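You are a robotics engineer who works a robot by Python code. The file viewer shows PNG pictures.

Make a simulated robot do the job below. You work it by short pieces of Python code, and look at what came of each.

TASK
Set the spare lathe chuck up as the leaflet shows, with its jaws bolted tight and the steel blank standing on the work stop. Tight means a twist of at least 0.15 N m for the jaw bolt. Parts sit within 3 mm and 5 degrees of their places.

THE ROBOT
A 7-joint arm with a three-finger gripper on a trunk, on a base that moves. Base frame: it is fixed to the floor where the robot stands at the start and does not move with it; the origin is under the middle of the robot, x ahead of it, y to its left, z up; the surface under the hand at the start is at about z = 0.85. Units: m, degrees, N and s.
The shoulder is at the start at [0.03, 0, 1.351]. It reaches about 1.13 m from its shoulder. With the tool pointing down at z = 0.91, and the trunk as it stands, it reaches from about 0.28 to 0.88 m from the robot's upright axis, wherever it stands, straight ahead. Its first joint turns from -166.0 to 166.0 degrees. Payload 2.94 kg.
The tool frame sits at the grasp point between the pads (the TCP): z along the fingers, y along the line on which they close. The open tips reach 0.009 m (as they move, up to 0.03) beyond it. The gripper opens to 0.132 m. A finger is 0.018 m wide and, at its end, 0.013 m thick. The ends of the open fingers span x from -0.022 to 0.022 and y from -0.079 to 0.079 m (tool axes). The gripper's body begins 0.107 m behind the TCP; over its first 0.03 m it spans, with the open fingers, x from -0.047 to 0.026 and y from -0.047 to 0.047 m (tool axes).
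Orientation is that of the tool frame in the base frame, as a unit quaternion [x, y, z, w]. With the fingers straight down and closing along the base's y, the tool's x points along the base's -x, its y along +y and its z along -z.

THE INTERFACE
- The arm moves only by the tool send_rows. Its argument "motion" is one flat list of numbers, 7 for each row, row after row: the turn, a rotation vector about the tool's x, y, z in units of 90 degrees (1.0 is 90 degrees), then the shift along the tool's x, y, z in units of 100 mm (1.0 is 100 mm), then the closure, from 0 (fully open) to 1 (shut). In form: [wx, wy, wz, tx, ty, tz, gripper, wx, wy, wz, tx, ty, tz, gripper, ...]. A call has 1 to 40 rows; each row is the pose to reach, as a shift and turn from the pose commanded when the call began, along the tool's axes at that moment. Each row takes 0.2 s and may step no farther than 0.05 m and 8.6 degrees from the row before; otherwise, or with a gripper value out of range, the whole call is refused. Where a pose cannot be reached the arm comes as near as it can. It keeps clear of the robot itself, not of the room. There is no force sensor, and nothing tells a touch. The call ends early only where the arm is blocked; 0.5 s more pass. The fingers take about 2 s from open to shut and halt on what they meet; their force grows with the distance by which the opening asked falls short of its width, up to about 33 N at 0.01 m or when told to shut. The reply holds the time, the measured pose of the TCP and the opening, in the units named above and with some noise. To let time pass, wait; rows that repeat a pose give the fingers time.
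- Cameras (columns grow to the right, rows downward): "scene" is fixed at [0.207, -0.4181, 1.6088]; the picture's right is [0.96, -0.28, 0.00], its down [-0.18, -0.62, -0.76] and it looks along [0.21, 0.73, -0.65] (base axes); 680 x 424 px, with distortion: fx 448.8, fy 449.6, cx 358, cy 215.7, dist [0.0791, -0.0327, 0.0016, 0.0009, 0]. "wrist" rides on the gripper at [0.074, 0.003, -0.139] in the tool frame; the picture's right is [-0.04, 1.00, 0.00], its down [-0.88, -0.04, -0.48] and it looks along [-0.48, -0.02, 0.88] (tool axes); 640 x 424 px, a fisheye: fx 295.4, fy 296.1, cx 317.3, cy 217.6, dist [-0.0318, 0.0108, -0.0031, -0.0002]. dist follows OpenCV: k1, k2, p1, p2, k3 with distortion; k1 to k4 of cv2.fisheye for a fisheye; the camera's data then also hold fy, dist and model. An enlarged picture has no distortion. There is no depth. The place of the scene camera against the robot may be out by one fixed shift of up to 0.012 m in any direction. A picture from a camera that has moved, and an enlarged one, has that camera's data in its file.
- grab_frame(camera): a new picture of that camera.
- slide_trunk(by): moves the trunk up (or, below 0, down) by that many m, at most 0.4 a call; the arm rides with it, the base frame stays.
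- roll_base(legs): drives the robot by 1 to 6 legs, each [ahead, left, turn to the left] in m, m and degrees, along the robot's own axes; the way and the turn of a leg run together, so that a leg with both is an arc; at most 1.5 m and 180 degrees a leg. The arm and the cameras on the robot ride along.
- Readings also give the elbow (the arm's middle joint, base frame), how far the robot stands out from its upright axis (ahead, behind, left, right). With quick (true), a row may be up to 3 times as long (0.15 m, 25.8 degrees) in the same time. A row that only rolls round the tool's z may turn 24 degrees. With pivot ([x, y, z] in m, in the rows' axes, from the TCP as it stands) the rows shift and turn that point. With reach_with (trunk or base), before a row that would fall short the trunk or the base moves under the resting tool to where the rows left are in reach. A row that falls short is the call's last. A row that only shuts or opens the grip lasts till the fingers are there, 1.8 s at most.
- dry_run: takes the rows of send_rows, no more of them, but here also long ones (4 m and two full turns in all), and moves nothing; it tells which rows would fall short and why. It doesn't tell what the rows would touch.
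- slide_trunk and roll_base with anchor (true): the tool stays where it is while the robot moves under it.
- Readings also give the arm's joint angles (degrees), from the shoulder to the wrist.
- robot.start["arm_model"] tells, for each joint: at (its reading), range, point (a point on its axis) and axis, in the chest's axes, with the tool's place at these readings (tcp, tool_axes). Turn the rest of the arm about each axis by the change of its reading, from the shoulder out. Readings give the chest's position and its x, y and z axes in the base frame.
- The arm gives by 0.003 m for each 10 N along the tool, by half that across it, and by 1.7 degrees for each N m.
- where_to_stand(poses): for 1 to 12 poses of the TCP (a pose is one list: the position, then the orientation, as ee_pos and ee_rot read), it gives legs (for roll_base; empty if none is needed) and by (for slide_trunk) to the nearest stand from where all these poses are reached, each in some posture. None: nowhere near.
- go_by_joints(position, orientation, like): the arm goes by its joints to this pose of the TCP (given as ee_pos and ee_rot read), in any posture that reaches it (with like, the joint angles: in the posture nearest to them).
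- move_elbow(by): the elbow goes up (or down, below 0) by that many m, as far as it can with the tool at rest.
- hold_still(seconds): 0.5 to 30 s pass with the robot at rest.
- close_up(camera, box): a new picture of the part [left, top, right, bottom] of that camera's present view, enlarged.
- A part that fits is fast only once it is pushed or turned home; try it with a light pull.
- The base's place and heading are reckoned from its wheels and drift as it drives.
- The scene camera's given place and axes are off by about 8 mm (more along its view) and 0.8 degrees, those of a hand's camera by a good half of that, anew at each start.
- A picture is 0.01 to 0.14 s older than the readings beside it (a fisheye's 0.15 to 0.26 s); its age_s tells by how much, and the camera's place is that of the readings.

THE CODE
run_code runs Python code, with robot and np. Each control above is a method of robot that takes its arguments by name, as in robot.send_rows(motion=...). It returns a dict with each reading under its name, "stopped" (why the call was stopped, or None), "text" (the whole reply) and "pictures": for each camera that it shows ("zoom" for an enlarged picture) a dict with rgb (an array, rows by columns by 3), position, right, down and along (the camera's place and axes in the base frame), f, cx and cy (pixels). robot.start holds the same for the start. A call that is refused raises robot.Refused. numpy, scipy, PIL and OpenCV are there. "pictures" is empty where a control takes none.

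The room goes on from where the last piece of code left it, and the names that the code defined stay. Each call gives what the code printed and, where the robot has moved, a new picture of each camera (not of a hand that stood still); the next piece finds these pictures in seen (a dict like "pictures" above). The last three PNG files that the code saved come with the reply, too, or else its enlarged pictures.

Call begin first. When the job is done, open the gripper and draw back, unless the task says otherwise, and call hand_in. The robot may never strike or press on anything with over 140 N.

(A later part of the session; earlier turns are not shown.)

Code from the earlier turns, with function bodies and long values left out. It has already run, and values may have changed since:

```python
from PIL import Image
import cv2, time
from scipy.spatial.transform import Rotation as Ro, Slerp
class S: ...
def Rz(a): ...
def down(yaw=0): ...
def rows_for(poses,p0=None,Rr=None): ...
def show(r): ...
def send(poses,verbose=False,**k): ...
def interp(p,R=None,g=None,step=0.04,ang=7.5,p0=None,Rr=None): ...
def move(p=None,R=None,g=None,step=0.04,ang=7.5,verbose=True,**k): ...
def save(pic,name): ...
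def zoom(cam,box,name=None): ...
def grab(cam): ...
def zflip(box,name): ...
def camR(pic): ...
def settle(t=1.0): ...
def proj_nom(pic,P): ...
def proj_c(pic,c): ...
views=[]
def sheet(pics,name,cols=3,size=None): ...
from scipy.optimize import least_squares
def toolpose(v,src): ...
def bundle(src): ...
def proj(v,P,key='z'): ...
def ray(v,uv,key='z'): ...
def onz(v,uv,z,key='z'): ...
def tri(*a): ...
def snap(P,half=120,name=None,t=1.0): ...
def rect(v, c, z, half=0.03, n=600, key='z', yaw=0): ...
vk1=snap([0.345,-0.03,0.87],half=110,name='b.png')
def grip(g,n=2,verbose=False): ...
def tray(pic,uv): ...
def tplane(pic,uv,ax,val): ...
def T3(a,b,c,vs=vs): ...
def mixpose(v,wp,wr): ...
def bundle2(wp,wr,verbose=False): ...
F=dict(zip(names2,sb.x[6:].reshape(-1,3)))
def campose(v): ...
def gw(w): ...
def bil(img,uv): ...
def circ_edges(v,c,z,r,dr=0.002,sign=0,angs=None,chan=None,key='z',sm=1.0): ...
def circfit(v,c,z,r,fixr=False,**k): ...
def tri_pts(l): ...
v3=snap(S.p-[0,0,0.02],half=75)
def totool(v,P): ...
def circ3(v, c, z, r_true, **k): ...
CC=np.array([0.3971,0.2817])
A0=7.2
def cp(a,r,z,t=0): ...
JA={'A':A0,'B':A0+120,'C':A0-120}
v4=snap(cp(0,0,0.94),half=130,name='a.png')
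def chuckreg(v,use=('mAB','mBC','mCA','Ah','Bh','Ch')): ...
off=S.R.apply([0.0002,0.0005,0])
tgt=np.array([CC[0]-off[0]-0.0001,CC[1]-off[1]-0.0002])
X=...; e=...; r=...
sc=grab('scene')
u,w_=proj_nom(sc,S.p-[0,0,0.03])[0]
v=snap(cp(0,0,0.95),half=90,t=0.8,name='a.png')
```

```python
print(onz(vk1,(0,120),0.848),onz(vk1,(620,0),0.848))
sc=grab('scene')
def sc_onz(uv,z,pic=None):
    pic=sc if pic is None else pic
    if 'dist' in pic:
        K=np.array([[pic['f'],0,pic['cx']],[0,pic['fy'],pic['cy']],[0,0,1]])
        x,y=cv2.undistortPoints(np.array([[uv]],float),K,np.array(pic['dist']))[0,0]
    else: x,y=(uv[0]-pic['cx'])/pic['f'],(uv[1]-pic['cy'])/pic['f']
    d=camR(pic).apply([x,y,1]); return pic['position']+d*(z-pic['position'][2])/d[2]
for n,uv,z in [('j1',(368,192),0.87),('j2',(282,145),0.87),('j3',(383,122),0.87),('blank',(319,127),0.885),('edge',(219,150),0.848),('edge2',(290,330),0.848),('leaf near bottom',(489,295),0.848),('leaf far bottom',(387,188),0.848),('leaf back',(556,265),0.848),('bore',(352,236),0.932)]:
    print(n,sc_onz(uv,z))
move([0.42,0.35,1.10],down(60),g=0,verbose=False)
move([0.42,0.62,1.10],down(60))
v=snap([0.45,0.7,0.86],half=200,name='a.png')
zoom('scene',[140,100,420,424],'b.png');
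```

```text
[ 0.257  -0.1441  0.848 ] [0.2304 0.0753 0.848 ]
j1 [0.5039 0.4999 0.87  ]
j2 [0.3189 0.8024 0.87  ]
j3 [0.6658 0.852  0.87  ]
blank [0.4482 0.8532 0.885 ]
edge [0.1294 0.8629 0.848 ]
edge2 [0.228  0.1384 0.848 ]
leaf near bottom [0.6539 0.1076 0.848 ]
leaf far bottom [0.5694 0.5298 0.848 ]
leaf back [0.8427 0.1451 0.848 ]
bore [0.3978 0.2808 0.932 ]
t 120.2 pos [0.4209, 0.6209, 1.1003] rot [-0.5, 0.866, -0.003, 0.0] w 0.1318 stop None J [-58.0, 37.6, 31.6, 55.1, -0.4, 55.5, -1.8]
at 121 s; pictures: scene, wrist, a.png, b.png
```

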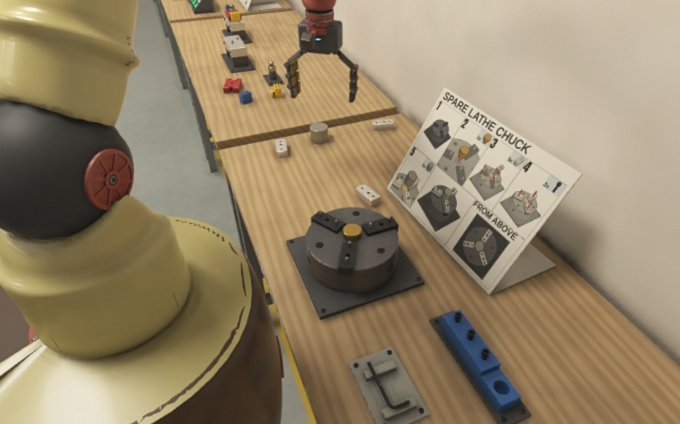

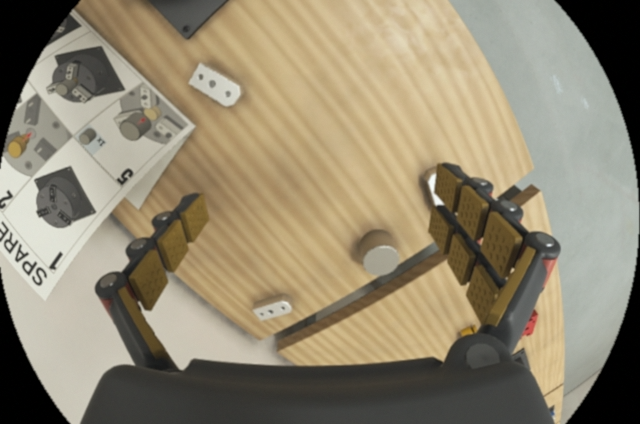

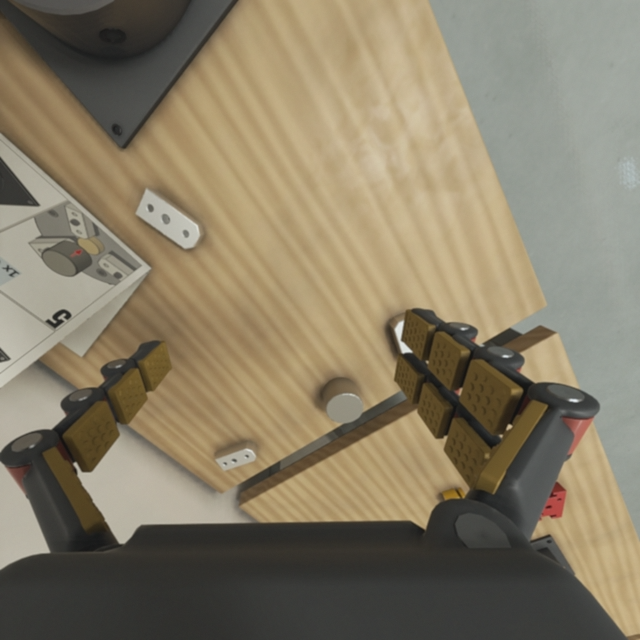

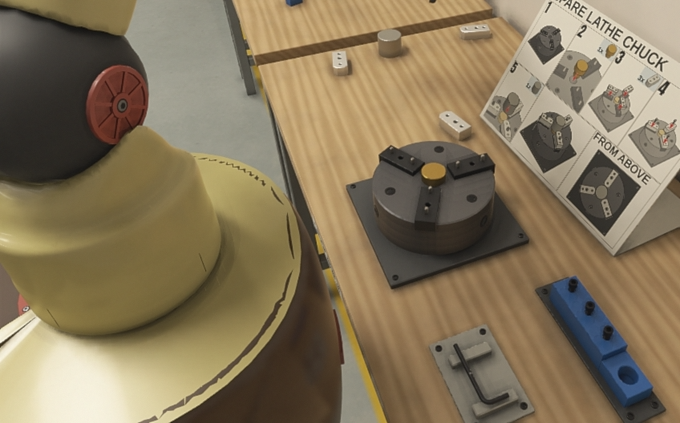

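```python
move([0.48,0.0,1.15],down(0))
def roll(ahead,left,turn=0):
    r0=settle(0.5); b0=r0['robot x, y, heading']
    r=robot.roll_base(legs=[[ahead,left,turn]]); print(r['text'])
    r1=settle(1.0); b1=r1['robot x, y, heading']
    dR=Rz(b1[2]-b0[2])
    S.p=dR.apply(S.p-[b0[0],b0[1],0])+[b1[0],b1[1],0]; S.R=dR*S.R
    print('cmd',S.p,S.R.as_quat(),'meas',r1['ee_pos'],r1['ee_rot'],b1)
roll(-0.085,0.50)
print({k:v for k,v in grab('scene').items() if k!='rgb'})
```

```text
t 125.5 pos [0.4797, -0.0012, 1.1516] rot [0.001, 1.0, -0.002, -0.002] w 0.1318 stop None J [0.1, -5.7, 45.8, 101.0, -0.2, 38.8, 0.2]
clock: 129.6
ee_pos: [0.396, 0.491, 1.1509]
ee_rot: [0.001, 1.0, -0.001, -0.002]
grip_width: 0.1318
joint angles: [0.4, -5.7, 45.8, 101.0, -0.2, 38.9, 0.0]
elbow: [0.1017, 0.4921, 1.7174]
trunk travel left (down, up): [-0.414, 0.126]
robot x, y, heading: [-0.0804, 0.4945, 0.0]
stands out: [0.533, 0.284, 0.298, 0.27]
chest position: [-0.0791, 0.4948, 1.3503]
chest axes: [[1.0, -0.0005, -0.0035], [0.0005, 1.0, -0.0002], [0.0035, 0.0002, 1.0]]
cmd [0.3945 0.4956 1.15  ] [-0.0026  1.      0.      0.    ] meas [0.396, 0.4935, 1.1525] [0.001, 1.0, -0.002, -0.002] [-0.0804, 0.4942, 0.0]
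{'position': array([ 0.207 , -0.4181,  1.6088]), 'right': array([ 0.9597, -0.2809,  0.    ]), 'down': array([-0.1823, -0.6229, -0.7607]), 'along': array([ 0.2137,  0.7301, -0.6491]), 'f': 448.8, 'cx': 358.0, 'cy': 215.7, 'fy': 449.6, 'dist': array([ 0.0791, -0.0327,  0.0016,  0.0009,  0.    ]), 'model': 'radial', 'age_s': 0.114}
at 131 s; pictures: scene, wrist
```

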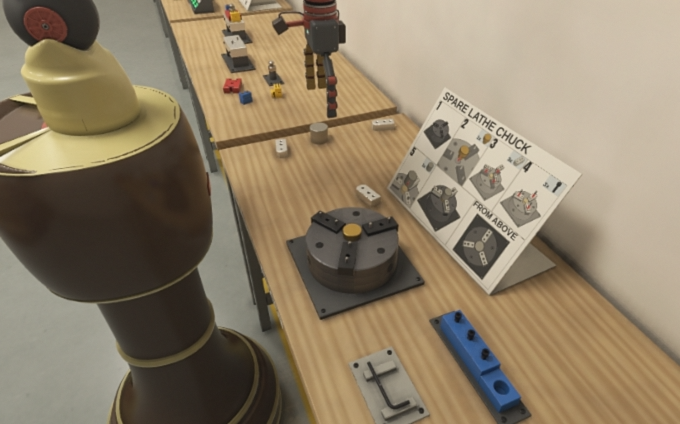

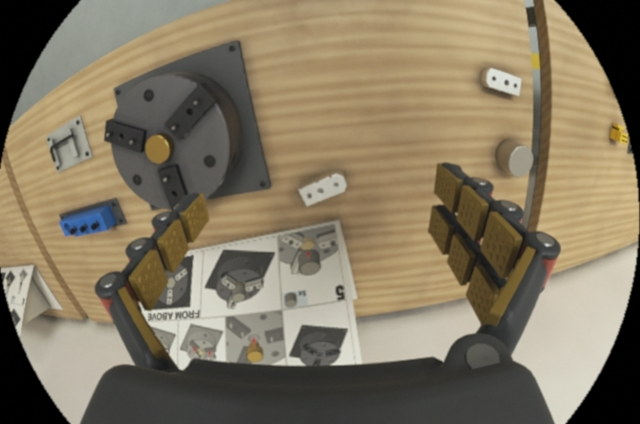

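```python
n0=len(views); vc=[]
for yaw in [7,97,-83]:
    R=down(yaw); move(cp(0,0,1.02)+R.apply([0.0,0,0]),R,verbose=False,ang=8); vc.append(snap(cp(0,0,0.94),half=135))
sheet([v['z'] for v in vc],'a.png')
def devs(vl):
    D=[]
    for v in vl:
        p,R=v['cmd']; pe,Re=mixpose(v,(.5,.5),(.5,.5)); D.append(np.r_[1000*(pe-p),(Re*R.inv()).as_rotvec(degrees=True)])
    return np.array(D)
print(devs(views[:18]).mean(0)); print(devs(vc))
for v in vc:
    for n in ['mAB','mBC','mCA']:
        print(n,proj(v,F[n]).round(0),end=' ')
    print()
```

```text
[-0.8501 -0.317   1.9433 -0.0657 -0.0483 -0.156 ]
[[-0.7894 -2.9671  1.6425 -0.1273  0.0659 -0.3385]
 [-1.0691 -0.9515  1.7885  0.0196  0.262  -0.4016]
 [-2.1955 -2.4815  1.4681 -0.0829  0.3017 -0.6978]]
mAB [[461. 433.]] mBC [[310. 162.]] mCA [[185. 443.]] 
mAB [[251. 489.]] mBC [[494. 351.]] mCA [[214. 197.]] 
mAB [[411. 187.]] mBC [[150. 367.]] mCA [[402. 485.]]
at 145 s; pictures: scene, wrist, a.png
```

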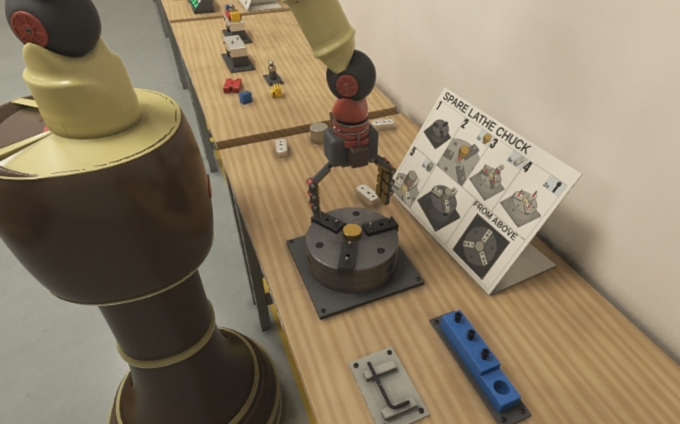

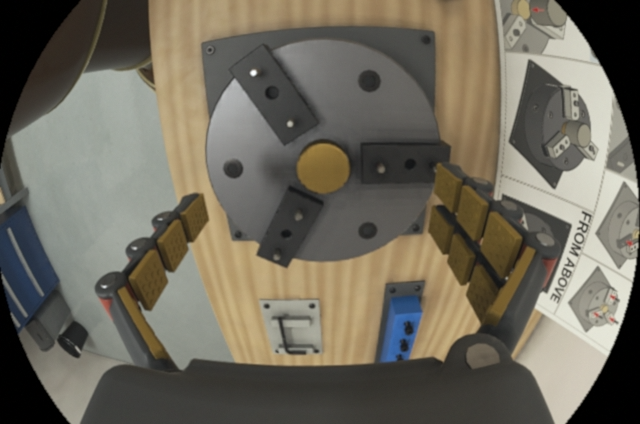

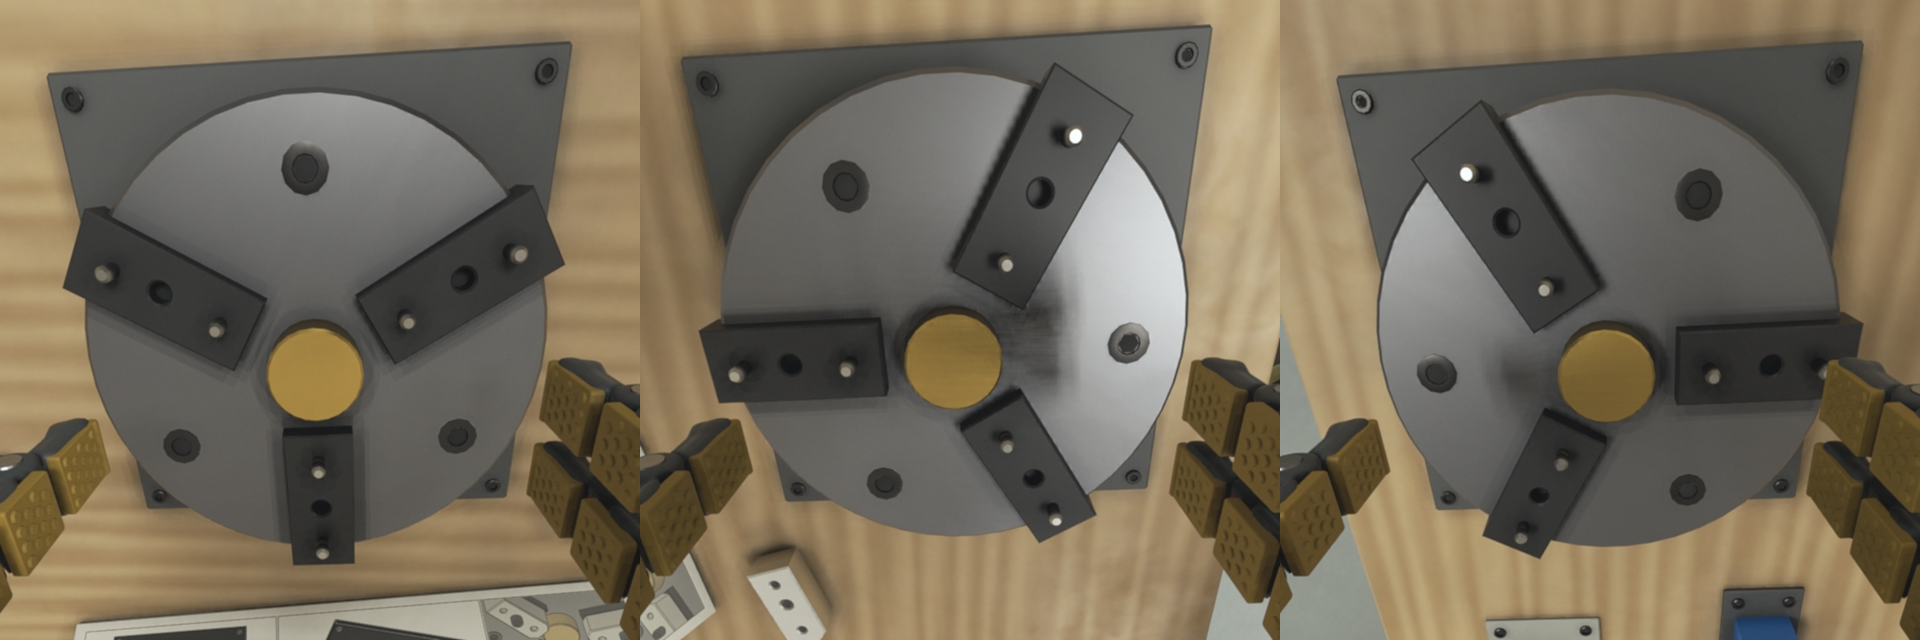

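```python
def reframe(dR,piv,dt,vl=()):
    piv=np.array(piv); f=lambda p,R:(dR.apply(p-piv)+piv+dt,dR*R)
    S.p,S.R=f(S.p,S.R)
    for v in vl: v['cmd']=f(*v['cmd'])
reframe(Ro.from_rotvec([0,0.15,-0.32],degrees=True),cp(0,0,1.02),np.zeros(3),vc)
man=[dict(Ai=(317,471),Ah=(321,507),Ao=(322,553),Bi=(407,322),Bh=(463,278),Bo=(519,255),Ci=(215,330),Ch=(160,293),Co=(103,273),mAB=(457,436),mBC=(305,168),mCA=(181,445)),
dict(Ai=(846,370),Ah=(791,364),Ao=(736,375),Bi=(1007,446),Bh=(1033,478),Bo=(1056,520),Ci=(1006,264),Ch=(1040,192),Co=(1075,135),mAB=(884,483),mBC=(1128,343),mCA=(845,186)),
dict(Ai=(1713,377),Ah=(1770,365),Bi=(1544,289),Bh=(1506,222),Bo=(1466,173),Ci=(1561,464),Ch=(1539,495),Co=(1521,539),mAB=(1698,195),mBC=(1436,373),mCA=(1687,490))]
# ideal chuck model
def model(n):
    if n[0]=='m': return cp({'mAB':60,'mBC':180,'mCA':300}[n]+A0,0.0757,0.933+DZ)
    return cp(JA[n[0]],{'i':0.0434,'h':0.0696,'o':0.0888}[n[1]],(0.9423 if n[1]=='h' else 0.9533)+DZ)
DZ=0
def fitchuck(vl,ml,free=(0,1,2,3)):
    c0=np.r_[CC,0]
    def res(x):
        y=np.zeros(4); y[list(free)]=x
        return np.concatenate([(proj(v,Ro.from_rotvec([0,0,y[3]]).apply(np.array([model(n) for n in m])-c0)+c0+y[:3])-np.array(list(m.values()))%640).ravel() for v,m in zip(vl,ml)])
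    s=least_squares(res,np.zeros(len(free)),x_scale=0.001); y=np.zeros(4); y[list(free)]=s.x
    print('d mm',(y[:3]*1000).round(2),'deg',np.degrees(y[3]).round(2),'rms',np.sqrt(np.mean(s.fun**2)).round(2)); return y
for v,m in zip(vc,man): fitchuck([v],[m])
y=fitchuck(vc,man)
# shift my frame so that the chuck keeps its coordinates
reframe(Ro.identity(),[0,0,0],-y[:3],vc)
A0+=np.degrees(y[3]); JA={'A':A0,'B':A0+120,'C':A0-120}
y=fitchuck(vc,man); print(A0,devs(vc))
res=[circfit(v,CC,0.950,0.0198,sign=-1,chan=[0.6,0.6,-0.6]) for v in vc]
print(tri_pts([(v,r[0]) for v,r in zip(vc,res)]))
```

```text
d mm [ 2.05 -1.95 -0.52] deg -0.05 rms 0.48
d mm [ 3.26 -3.53 -0.17] deg 0.03 rms 0.38
d mm [ 2.87 -2.53  0.49] deg 0.01 rms 0.49
d mm [ 2.75 -2.74 -0.96] deg 0.0 rms 1.48
d mm [ 0.  0. -0.] deg 0.0 rms 1.48
7.203804884447267 [[ 1.964  -5.7091  0.6837 -0.1276 -0.0838 -0.0183]
 [ 1.6843 -3.6935  0.8297  0.0198  0.1119 -0.0817]
 [ 0.5579 -5.2235  0.5093 -0.083   0.1519 -0.3776]]
(array([0.3973, 0.282 , 0.9482]), [np.float64(0.96), np.float64(0.45), np.float64(0.63)])
at 145 s; pictures: none, as the robot has not moved
```

```python
move([0.43,0.40,1.04],down(0),verbose=False)
move([0.48,0.50,0.99],down(20),verbose=False); vj1=snap([0.504,0.5,0.87],half=60)
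move([0.33,0.80,0.99],down(0),verbose=False); vj2=snap([0.319,0.802,0.87],half=60)
move([0.45,0.85,1.0],down(0),verbose=False); vbl=snap([0.448,0.853,0.88],half=60)
move([0.64,0.83,1.0],down(0)); vj3=snap([0.666,0.852,0.87],half=60)
sheet([v['z'] for v in (vj1,vj2,vj3,vbl)],'a.png',cols=2)
```

```text
t 158.6 pos [0.6453, 0.8237, 0.9989] rot [0.001, 1.0, -0.002, -0.001] w 0.1318 stop None J [-25.3, 52.8, 25.6, 47.9, -0.2, 53.5, 25.5]
at 160 s; pictures: scene, wrist, a.png
```

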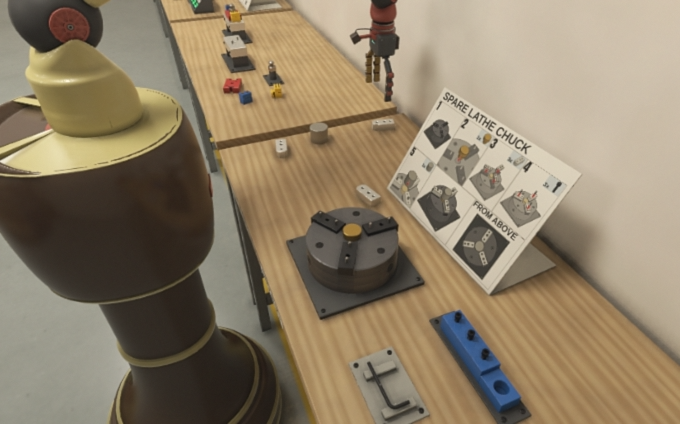

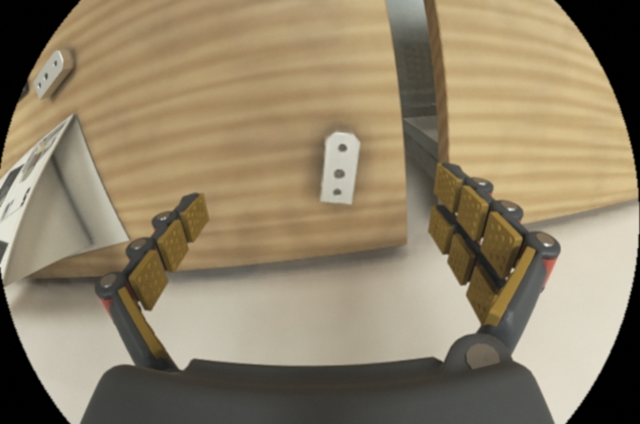

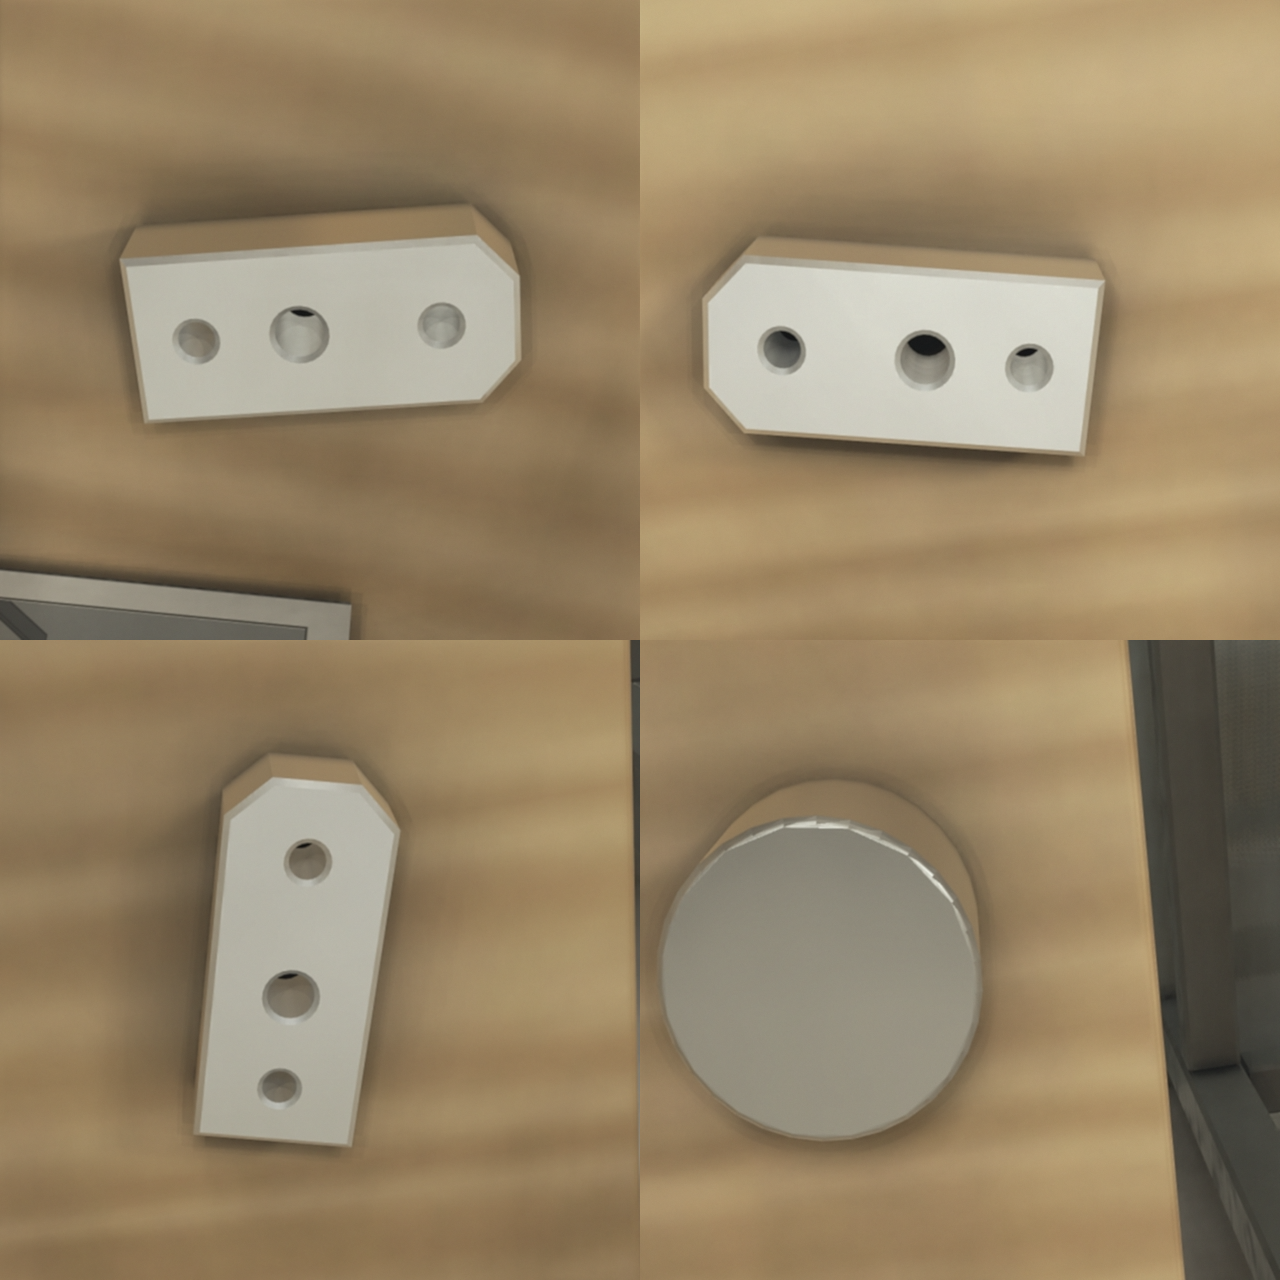

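```python
def jawpose(v,pi,ph,po,z0=0.87):
    pc,_=campose(v); P=[onz(v,np.array(p)%640,z0) for p in (pi,ph,po)]
    s=0.0454/np.linalg.norm(P[0]-P[2]); P=[pc+(p-pc)*s for p in P]
    d=P[2]-P[0]; ang=np.degrees(np.arctan2(d[1],d[0]))
    return P,ang
J={}
for n,v,a,b,c in [(1,vj1,(441,325),(299,334),(196,341)),(2,vj2,(781,350),(925,360),(1029,368)),(3,vj3,(308,862),(291,996),(279,1088))]:
    P,ang=jawpose(v,a,b,c); J[n]=(P,ang); print(n,P,ang,np.linalg.norm(P[1]-P[0]))
z=J[2][0][0][2]
for uv in [(703,298),(704,389),(743,255),(745,434),(1105,281),(1085,456)]:
    print(Rz(-J[2][1]).apply(onz(vj2,np.array(uv)%640,z-0.001)-J[2][0][0]))
print(onz(vj3,(0,0),0.848),[onz(vj3,uv,0.848,'full') for uv in [(405,245),(200,270)]])
print([onz(vj1,uv,0.848) for uv in [(0,572),(350,605)]])
for z in [0.885,0.89]: print(circfit(vbl,onz(vbl,(820-640,980-640),z),z,0.027,dr=0.003))
```

```text
1 [array([0.4947, 0.519 , 0.8718]), array([0.5045, 0.4947, 0.8718]), array([0.5117, 0.4769, 0.8718])] -68.0913262122699 0.026220134082077063
2 [array([0.3164, 0.7691, 0.8748]), array([0.3191, 0.7953, 0.8748]), array([0.3212, 0.8143, 0.8748])] 83.86774579802098 0.0263213652970838
3 [array([0.6416, 0.8509, 0.8748]), array([0.6675, 0.8477, 0.8748]), array([0.6867, 0.8453, 0.8748])] -7.09433832695321 0.026055691250669172
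[-0.0143  0.008  -0.001 ]
[-0.0143 -0.0084 -0.001 ]
[-0.0071  0.016  -0.001 ]
[-0.0067 -0.0164 -0.001 ]
[ 0.0574  0.0161 -0.001 ]
[ 0.0577 -0.016  -0.001 ]
[0.6047 0.7943 0.848 ] [array([0.7701, 0.9298, 0.848 ]), array([0.8055, 0.6594, 0.848 ])]
[array([0.5861, 0.4491, 0.848 ]), array([0.57  , 0.5249, 0.848 ])]
(array([0.446 , 0.8278, 0.885 ]), np.float64(0.02857844664354749), np.float64(0.13742930445817708))
(array([0.4446, 0.8283, 0.89  ]), np.float64(0.028009485808011145), np.float64(0.1403865299860127))
at 160 s; pictures: none, as the robot has not moved
```

```python
def jawfit(v,pi,ang,z,name=None,fixz=False):
    # pi: inner hole xy; ang: direction nose->tail
    pc,_=campose(v)
    for it in range(2):
        u=np.array([np.cos(np.radians(ang)),np.sin(np.radians(ang)),0]); p0=np.array([pi[0],pi[1],z])
        fs=[circfit(v,p0+u*s,z,r,dr=0.0012 if it else 0.002,sign=1,fixr=False) for s,r in [(0,0.0044),(0.0262,0.0055),(0.0454,0.0044)]]
        P=[f[0] for f in fs]; L=np.linalg.norm(P[2]-P[0])
        if not fixz: P=[pc+(p-pc)*0.0454/L for p in P]
        d=P[2]-P[0]; ang=np.degrees(np.arctan2(d[1],d[0])); z=P[0][2]; pi=P[0]
    print('jaw: inner',P[0],'ang %.2f'%ang,'L %.2f'%(L*1000),'mid %.2f'%(1000*np.linalg.norm(P[1]-P[0])),'r',[round(f[1]*1000,2) for f in fs],'e',[round(f[2],2) for f in fs])
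    if name:
        im=v['z']['rgb'].copy(); u=d/np.linalg.norm(d); w=np.array([-u[1],u[0],0])
        out=np.array([P[0]+u*a+w*b for a,b in [(-.0143,.008),(-.0143,-.008),(-.0068,-.016),(.0576,-.016),(.0576,.016),(-.0068,.016)]])-[0,0,0.001]
        cv2.polylines(im,[(proj(v,out)*16).astype(np.int32)],True,(255,0,0),1,cv2.LINE_AA,4)
        a=np.linspace(0,2*np.pi,30)
        for p,f in zip(P,fs): cv2.polylines(im,[(proj(v,p+f[1]*np.c_[np.cos(a),np.sin(a),0*a])*16).astype(np.int32)],True,(0,200,0),1,cv2.LINE_AA,4)
        Image.fromarray(im).save(name)
    return P[0],ang
def uvec(a): return np.array([np.cos(np.radians(a)),np.sin(np.radians(a)),0])
P,ang=J[3]; c=P[0]+uvec(ang)*0.0216
move([c[0],c[1],0.93],down(ang),g=gw(0.056),step=0.025)
v=snap(c,half=75); pi,ang=jawfit(v,P[0],ang,0.874,'a.png')
```

```text
t 161.0 pos [0.6673, 0.8431, 0.9291] rot [0.061, 0.998, -0.003, 0.0] w 0.0563 stop None J [-25.9, 65.9, 21.0, 38.2, -0.4, 54.7, 33.1]
jaw: inner [0.6347 0.8504 0.8858] ang -4.98 L 46.60 mid 26.70 r [np.float64(4.65), np.float64(5.28), np.float64(4.71)] e [np.float64(0.35), np.float64(0.47), np.float64(0.55)]
at 162 s; pictures: scene, wrist, a.png
```

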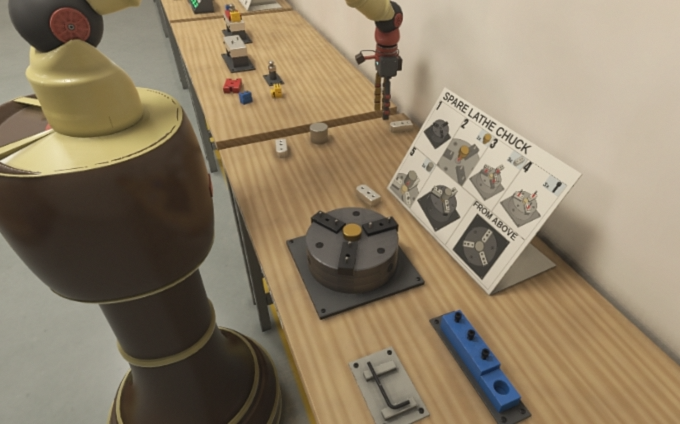

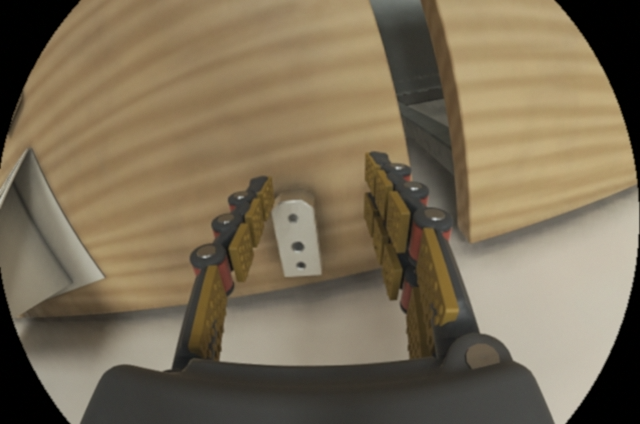

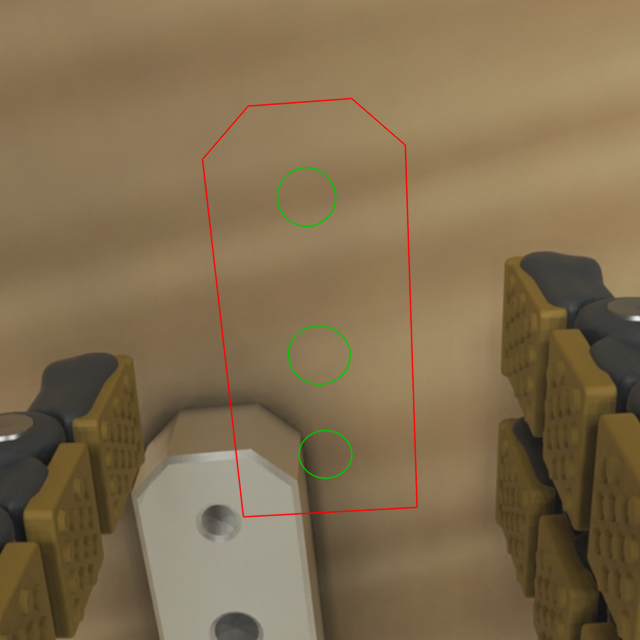

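```python
print(S.last['text'])
move([S.p[0],S.p[1],0.96],step=0.015)
v=snap([0.715,0.835,0.874],half=75,name='a.png')
zoom('scene',[330,80,440,150],'b.png')
save(v['full'],'c.png')
```

```text
clock: 162.0
ee_pos: [0.6677, 0.843, 0.9281]
ee_rot: [0.061, 0.998, -0.003, -0.001]
grip_width: 0.0563
joint angles: [-25.9, 66.0, 20.9, 38.1, -0.4, 54.7, 33.1]
elbow: [0.3367, 0.6839, 1.4051]
trunk travel left (down, up): [-0.409, 0.131]
robot x, y, heading: [-0.0804, 0.4943, 0.0]
stands out: [0.813, 0.283, 0.41, 0.27]
chest position: [-0.0734, 0.5006, 1.3431]
chest axes: [[1.0, -0.0006, -0.0067], [0.0006, 1.0, -0.004], [0.0067, 0.004, 1.0]]
t 163.7 pos [0.6664, 0.8438, 0.9597] rot [0.061, 0.998, -0.003, 0.0] w 0.0563 stop None J [-25.9, 62.5, 21.2, 40.2, -0.4, 55.8, 33.1]
at 165 s; pictures: scene, wrist, a.png, b.png, c.png
```

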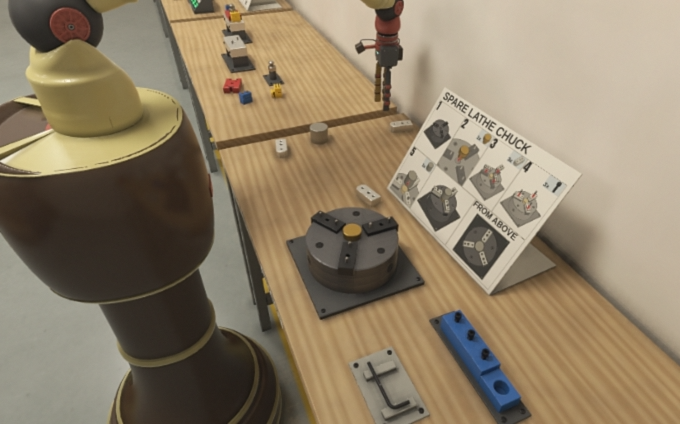

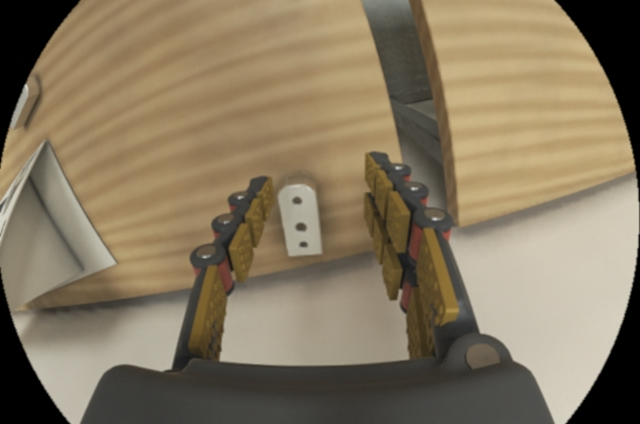

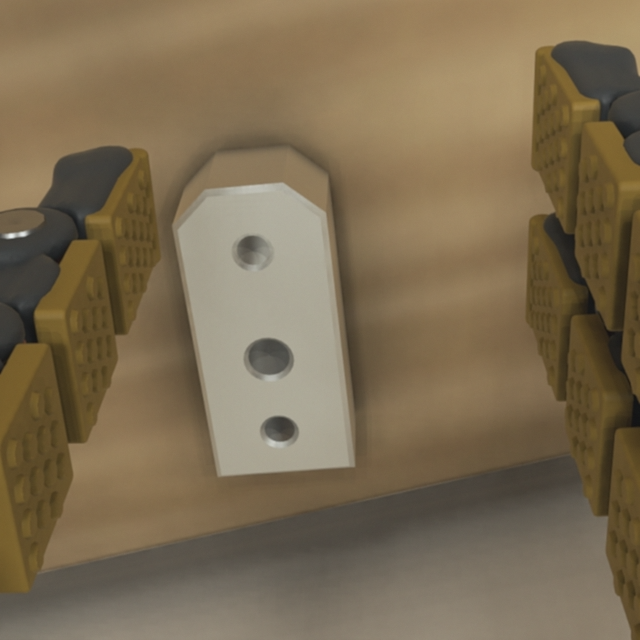

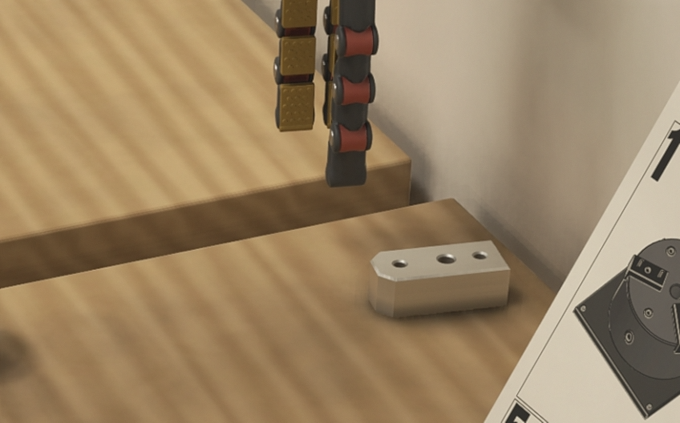

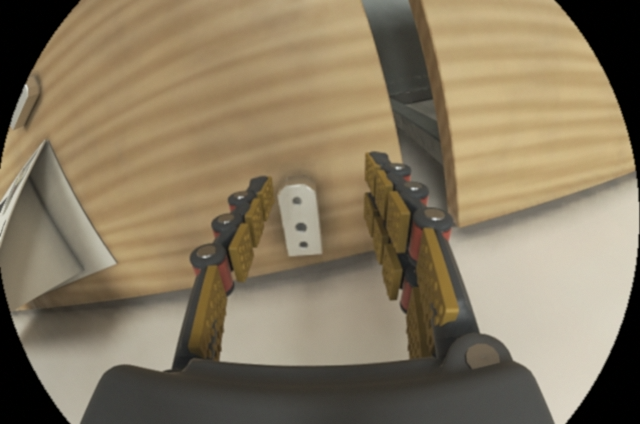

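```python
P,ang=jawpose(v,(252,252),(268,359),(279,431)); print(P,ang)
pi,ang=jawfit(v,P[0],ang,P[0][2],'a.png')
print([onz(v,uv,0.848) for uv in [(50,568),(570,453)]])
def tilt(yaw,t): return down(yaw)*Ro.from_euler('y',-t,degrees=True)
TIP=0.029
Rg=tilt(ang,10); c=pi+uvec(ang)*0.020; c[2]=0.874
tipc=c+[0,0,0.025]
tp=tipc-Rg.apply([0,0,TIP]); print(tp)
print(robot.dry_run(motion=rows_for([(tp,Rg,S.g),(tp-[0,0,0.04],Rg,S.g)]))['text'])
move(tp,Rg,step=0.015,ang=4)
v=snap(c,half=75); pi,ang=jawfit(v,pi,ang,0.874,'b.png')
```

```text
[array([0.6968, 0.8231, 0.8735]), array([0.723 , 0.8216, 0.8735]), array([0.7421, 0.8206, 0.8735])] -3.178679417545933
jaw: inner [0.6976 0.8231 0.8726] ang -3.45 L 45.27 mid 26.11 r [np.float64(4.15), np.float64(5.53), np.float64(4.38)] e [np.float64(0.15), np.float64(0.05), np.float64(0.11)]
[array([0.7939, 0.746 , 0.848 ]), array([0.7764, 0.8884, 0.848 ])]
[0.7125 0.8222 0.9276]
every row is in reach
t 166.5 pos [0.7163, 0.8161, 0.9281] rot [0.033, 0.996, -0.006, 0.086] w 0.0563 stop None J [-24.3, 64.3, 23.2, 38.9, -7.1, 44.6, 32.6]
jaw: inner [0.6949 0.8238 0.8757] ang -3.48 L 45.40 mid 26.41 r [np.float64(3.38), np.float64(5.48), np.float64(4.36)] e [np.float64(0.04), np.float64(0.03), np.float64(0.04)]
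at 167 s; pictures: scene, wrist, a.png, b.png
```

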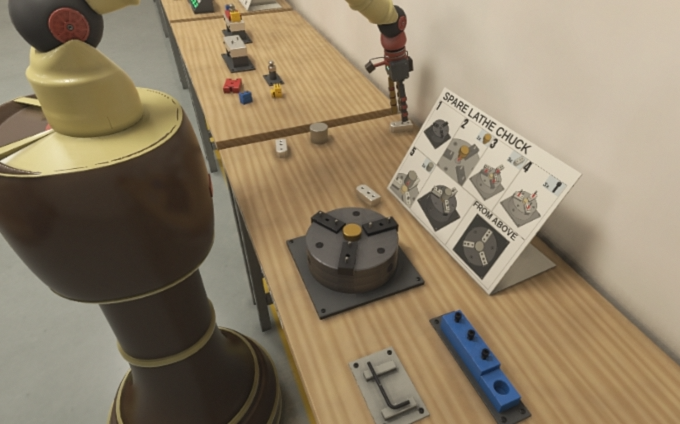

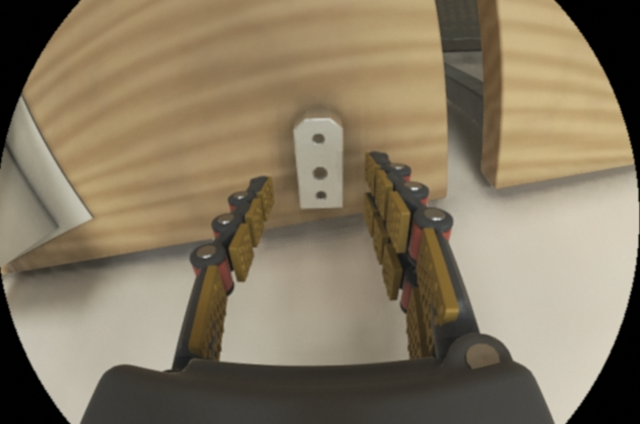

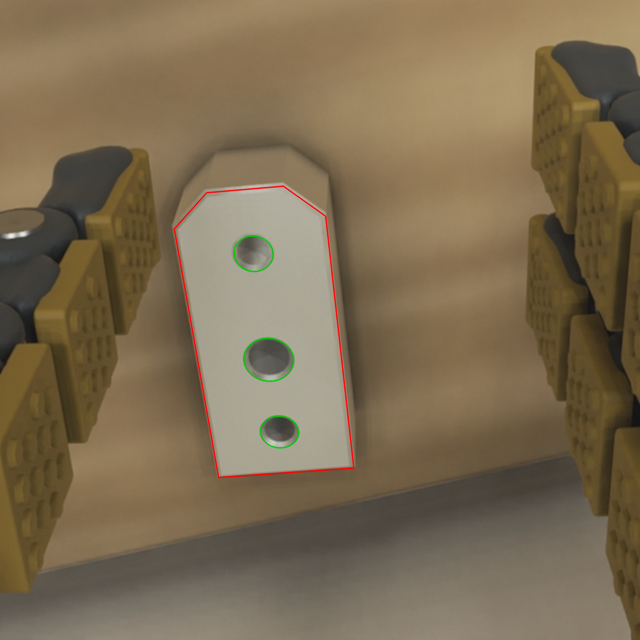

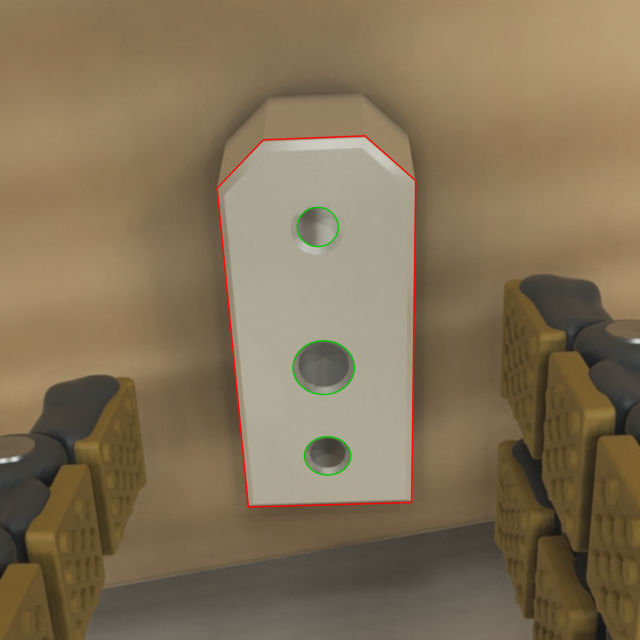

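```python
Rg=tilt(ang,10); c=pi+uvec(ang)*0.0205; c[2]=0.874-0.012
tp=c-Rg.apply([0,0,TIP])
move(tp,Rg,step=0.008,ang=4)
v=snap(c+[0,0,0.012],half=85,t=0.6); pi2,ang2=jawfit(v,pi,ang,0.874,'a.png')
if np.linalg.norm((pi2-pi)[:2])<0.004:
    grip(gw(0.02),4,True)
    move(S.p+[0,0,0.012],step=0.004,verbose=False); move(S.p+[-0.03,0,0.05],step=0.02)
    v=snap(S.p+Rg.apply([0,0,0.017]),half=85); 
    pih,angh=jawfit(v,pi2+[-0.03,0,0],ang2,0.874+0.062,'b.png'); print(totool(v,pih))
```

```text
t 168.8 pos [0.7151, 0.8163, 0.8901] rot [0.033, 0.996, -0.006, 0.086] w 0.0563 stop None J [-24.3, 68.3, 22.8, 36.9, -7.3, 43.2, 32.9]
jaw: inner [0.6972 0.8241 0.8733] ang -3.24 L 44.50 mid 26.11 r [np.float64(4.15), np.float64(5.45), np.float64(4.33)] e [np.float64(0.15), np.float64(0.03), np.float64(0.04)]
t 171.2 pos [0.7154, 0.8163, 0.8903] rot [0.032, 0.996, -0.006, 0.086] w 0.032 stop None J [-24.3, 68.4, 22.6, 36.7, -7.3, 43.4, 32.9]
t 173.5 pos [0.684, 0.8164, 0.9524] rot [0.032, 0.996, -0.006, 0.086] w 0.032 stop None J [-25.3, 55.7, 27.7, 46.6, -7.8, 41.4, 34.4]
jaw: inner [0.6664 0.8234 0.936 ] ang -3.21 L 44.54 mid 26.16 r [np.float64(4.27), np.float64(5.43), np.float64(4.29)] e [np.float64(0.18), np.float64(0.03), np.float64(0.05)]
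[ 0.0166 -0.0002  0.0139]
at 175 s; pictures: scene, wrist, a.png, b.png
```

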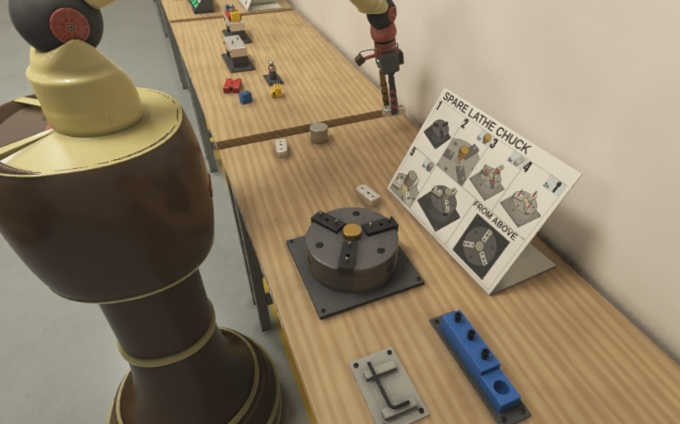

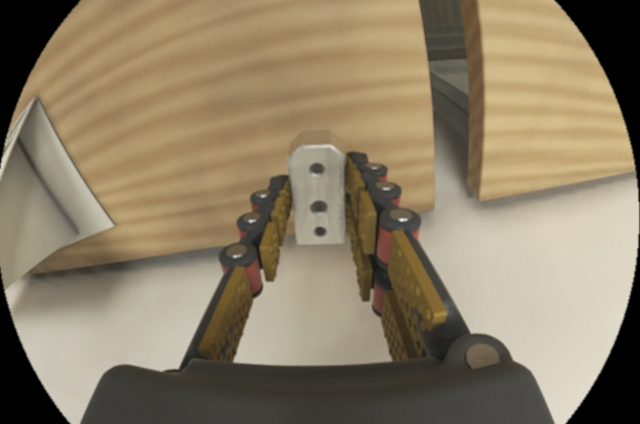

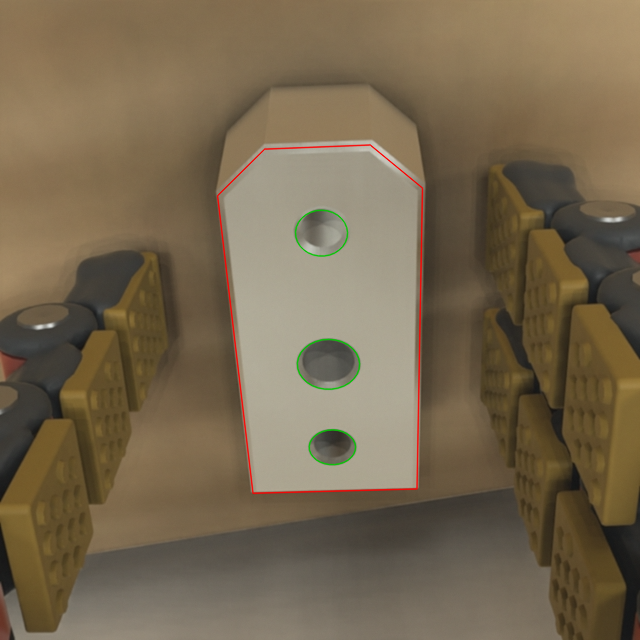

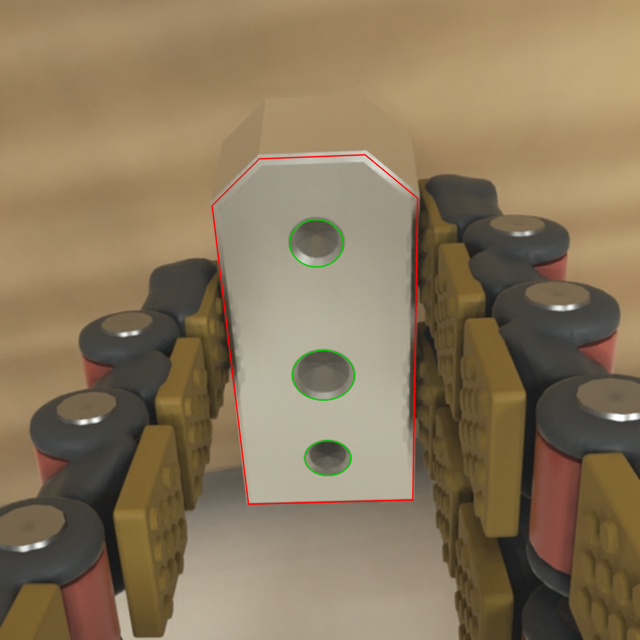

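```python
def held_from(v,pi,ang):
    p,R=mixpose(v,(0,0),(.5,.5)); return R.inv().apply(pi-p),R.inv()*Rz(ang)
def pose_for(held,pi,ang):
    R=Rz(ang)*held[1].inv(); return np.array(pi)-R.apply(held[0]),R
held=held_from(v,pih,angh)
JH=0.025; ZM=0.9423
move([0.62,0.80,1.02],verbose=False); move([0.46,0.72,1.06],verbose=False)
p,R=pose_for(held,cp(JA['A'],0.0434,ZM+JH+0.06),JA['A']); move(p,R,verbose=False)
p,R=pose_for(held,cp(JA['A'],0.0434,ZM+JH+0.022),JA['A']); move(p,R,step=0.012)
v=snap(cp(JA['A'],0.045,0.97),half=110)
pih,angh=jawfit(v,cp(JA['A'],0.0434,0),JA['A'],ZM+JH+0.022,'a.png'); print(totool(v,pih), devs([v]))
chuckreg(v,('mAB','mBC','mCA'))
def sczoom(P,name=None,h=35):
    u,w=proj_nom(sc,P)[0]; return zoom('scene',[u-h*1.6,w-h,u+h*1.6,w+h],name)
sczoom(cp(JA['A'],0.06,0.96),'b.png');
```

```text
t 182.5 pos [0.4557, 0.2846, 1.0067] rot [-0.057, 0.995, 0.0, 0.086] w 0.032 stop None J [24.9, 14.1, 49.5, 88.3, 14.2, 19.6, -44.4]
jaw: inner [0.4401 0.2872 0.9893] ang 6.88 L 45.45 mid 26.28 r [np.float64(4.33), np.float64(5.43), np.float64(4.26)] e [np.float64(0.14), np.float64(0.05), np.float64(0.09)]
[ 0.0167 -0.0002  0.0139] [[ 2.3438 -3.6912  1.7707 -0.0984  0.0703 -0.3576]]
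mAB [-0.07  0.39] 9.03 0.08
mBC [0. 0.] 4.2 0.0
mCA [ 0.02 -0.74] 9.04 0.07
at 183 s; pictures: scene, wrist, a.png, b.png
```

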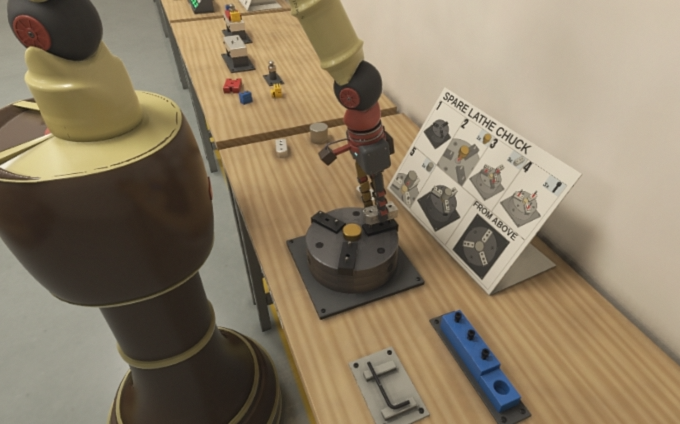

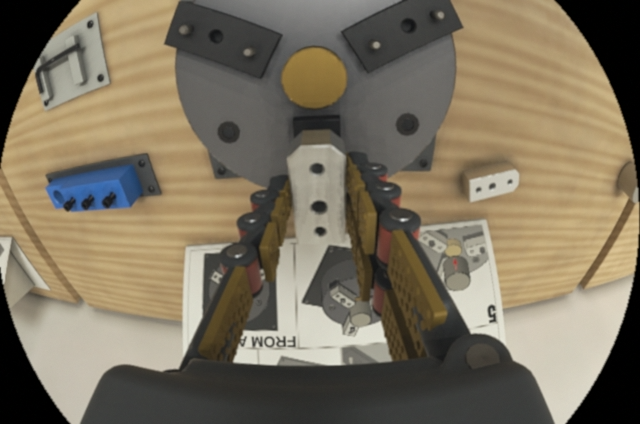

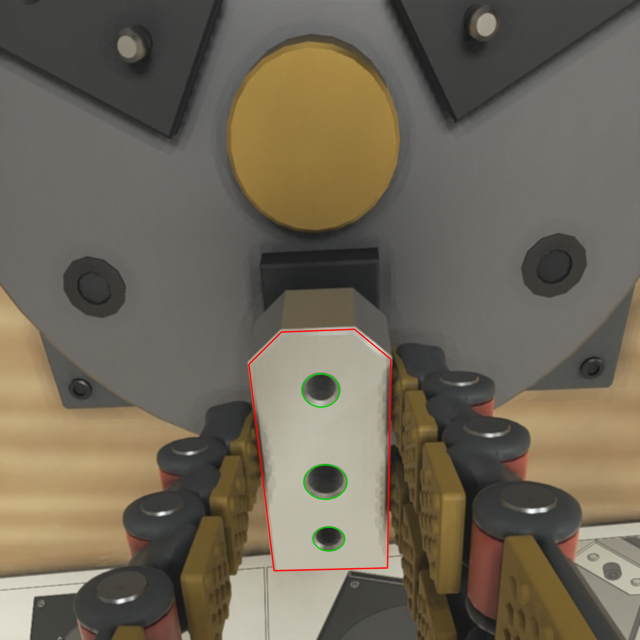

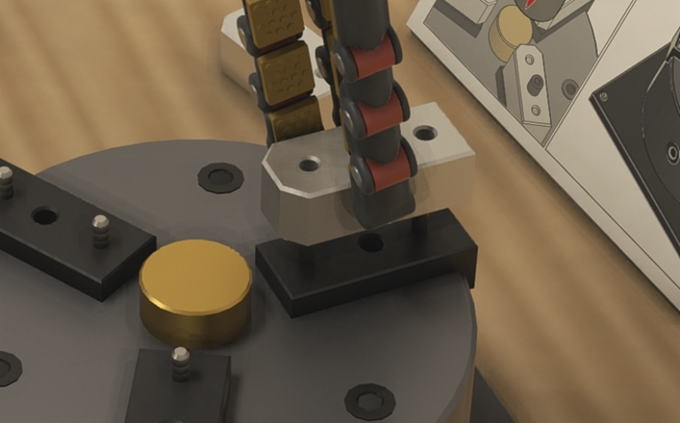

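```python
zs=sczoom(cp(JA['A'],0.06,0.96))
m=dict(Bi=(101,221),Bh=(46,215),Bo=(5,174),Ci=(181,354),Ah=(371,242),mAB=(220,177),mCA=(370,400))
SC=dict(dR=Ro.identity(),dp=np.zeros(3))
def sproj(pic,P,dR=None,dp=None):
    dR=SC['dR'] if dR is None else dR; dp=SC['dp'] if dp is None else dp
    return proj_c(pic,(camR(pic)*dR).inv().apply(np.atleast_2d(P)-pic['position']-dp))
def sray(pic,uv):
    d=(camR(pic)*SC['dR']).apply([(uv[0]-pic['cx'])/pic['f'],(uv[1]-pic['cy'])/pic['f'],1]); return pic['position']+SC['dp'],d/np.linalg.norm(d)
f=lambda x:np.r_[(sproj(zs,[model(n) for n in m],Ro.from_rotvec(x[:3]),x[3:])-np.array(list(m.values()))).ravel(),x[3:]/0.008]
s=least_squares(f,np.zeros(6),x_scale=0.001); print(s.x,s.fun.round(1)); SC=dict(dR=Ro.from_rotvec(s.x[:3]),dp=s.x[3:])
def trir(rs):
    A=np.zeros((3,3)); b=np.zeros(3)
    for o,d in rs: M=np.eye(3)-np.outer(d,d); A+=M; b+=M@o
    X=np.linalg.solve(A,b); return X,[round(1000*float(np.linalg.norm(np.cross(X-o,d))),2) for o,d in rs]
def inchuck(P,a): 
    q=Rz(-a).apply(np.array(P)-np.r_[CC,0]); return (q*1000).round(2)
for uv,s_ in [((309,164),0),((425,133),0.0454)]:
    P=pih+uvec(angh)*s_
    X,e=trir([sray(zs,uv),ray(v,proj(v,P)[0])]); print(inchuck(X,JA['A']),e,inchuck(P,JA['A']),sproj(zs,P))
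```

```text
[-0.0014  0.0051 -0.0042 -0.0048  0.0073 -0.0034] [-0.1  0.5  0.2  1.   0.  -0.8 -0.1 -0.3 -0.2 -0.3  0.4 -0.1 -0.3  0.1 -0.6  0.9 -0.4]
[ 43.61   0.07 988.22] [0.28, 0.28] [ 43.32   0.12 989.32] [[308.9103 161.2473]]
[ 89.26  -0.26 988.11] [0.4, 0.4] [ 88.71  -0.14 989.32] [[424.352  129.6807]]
at 183 s; pictures: 297_zoom.png
```

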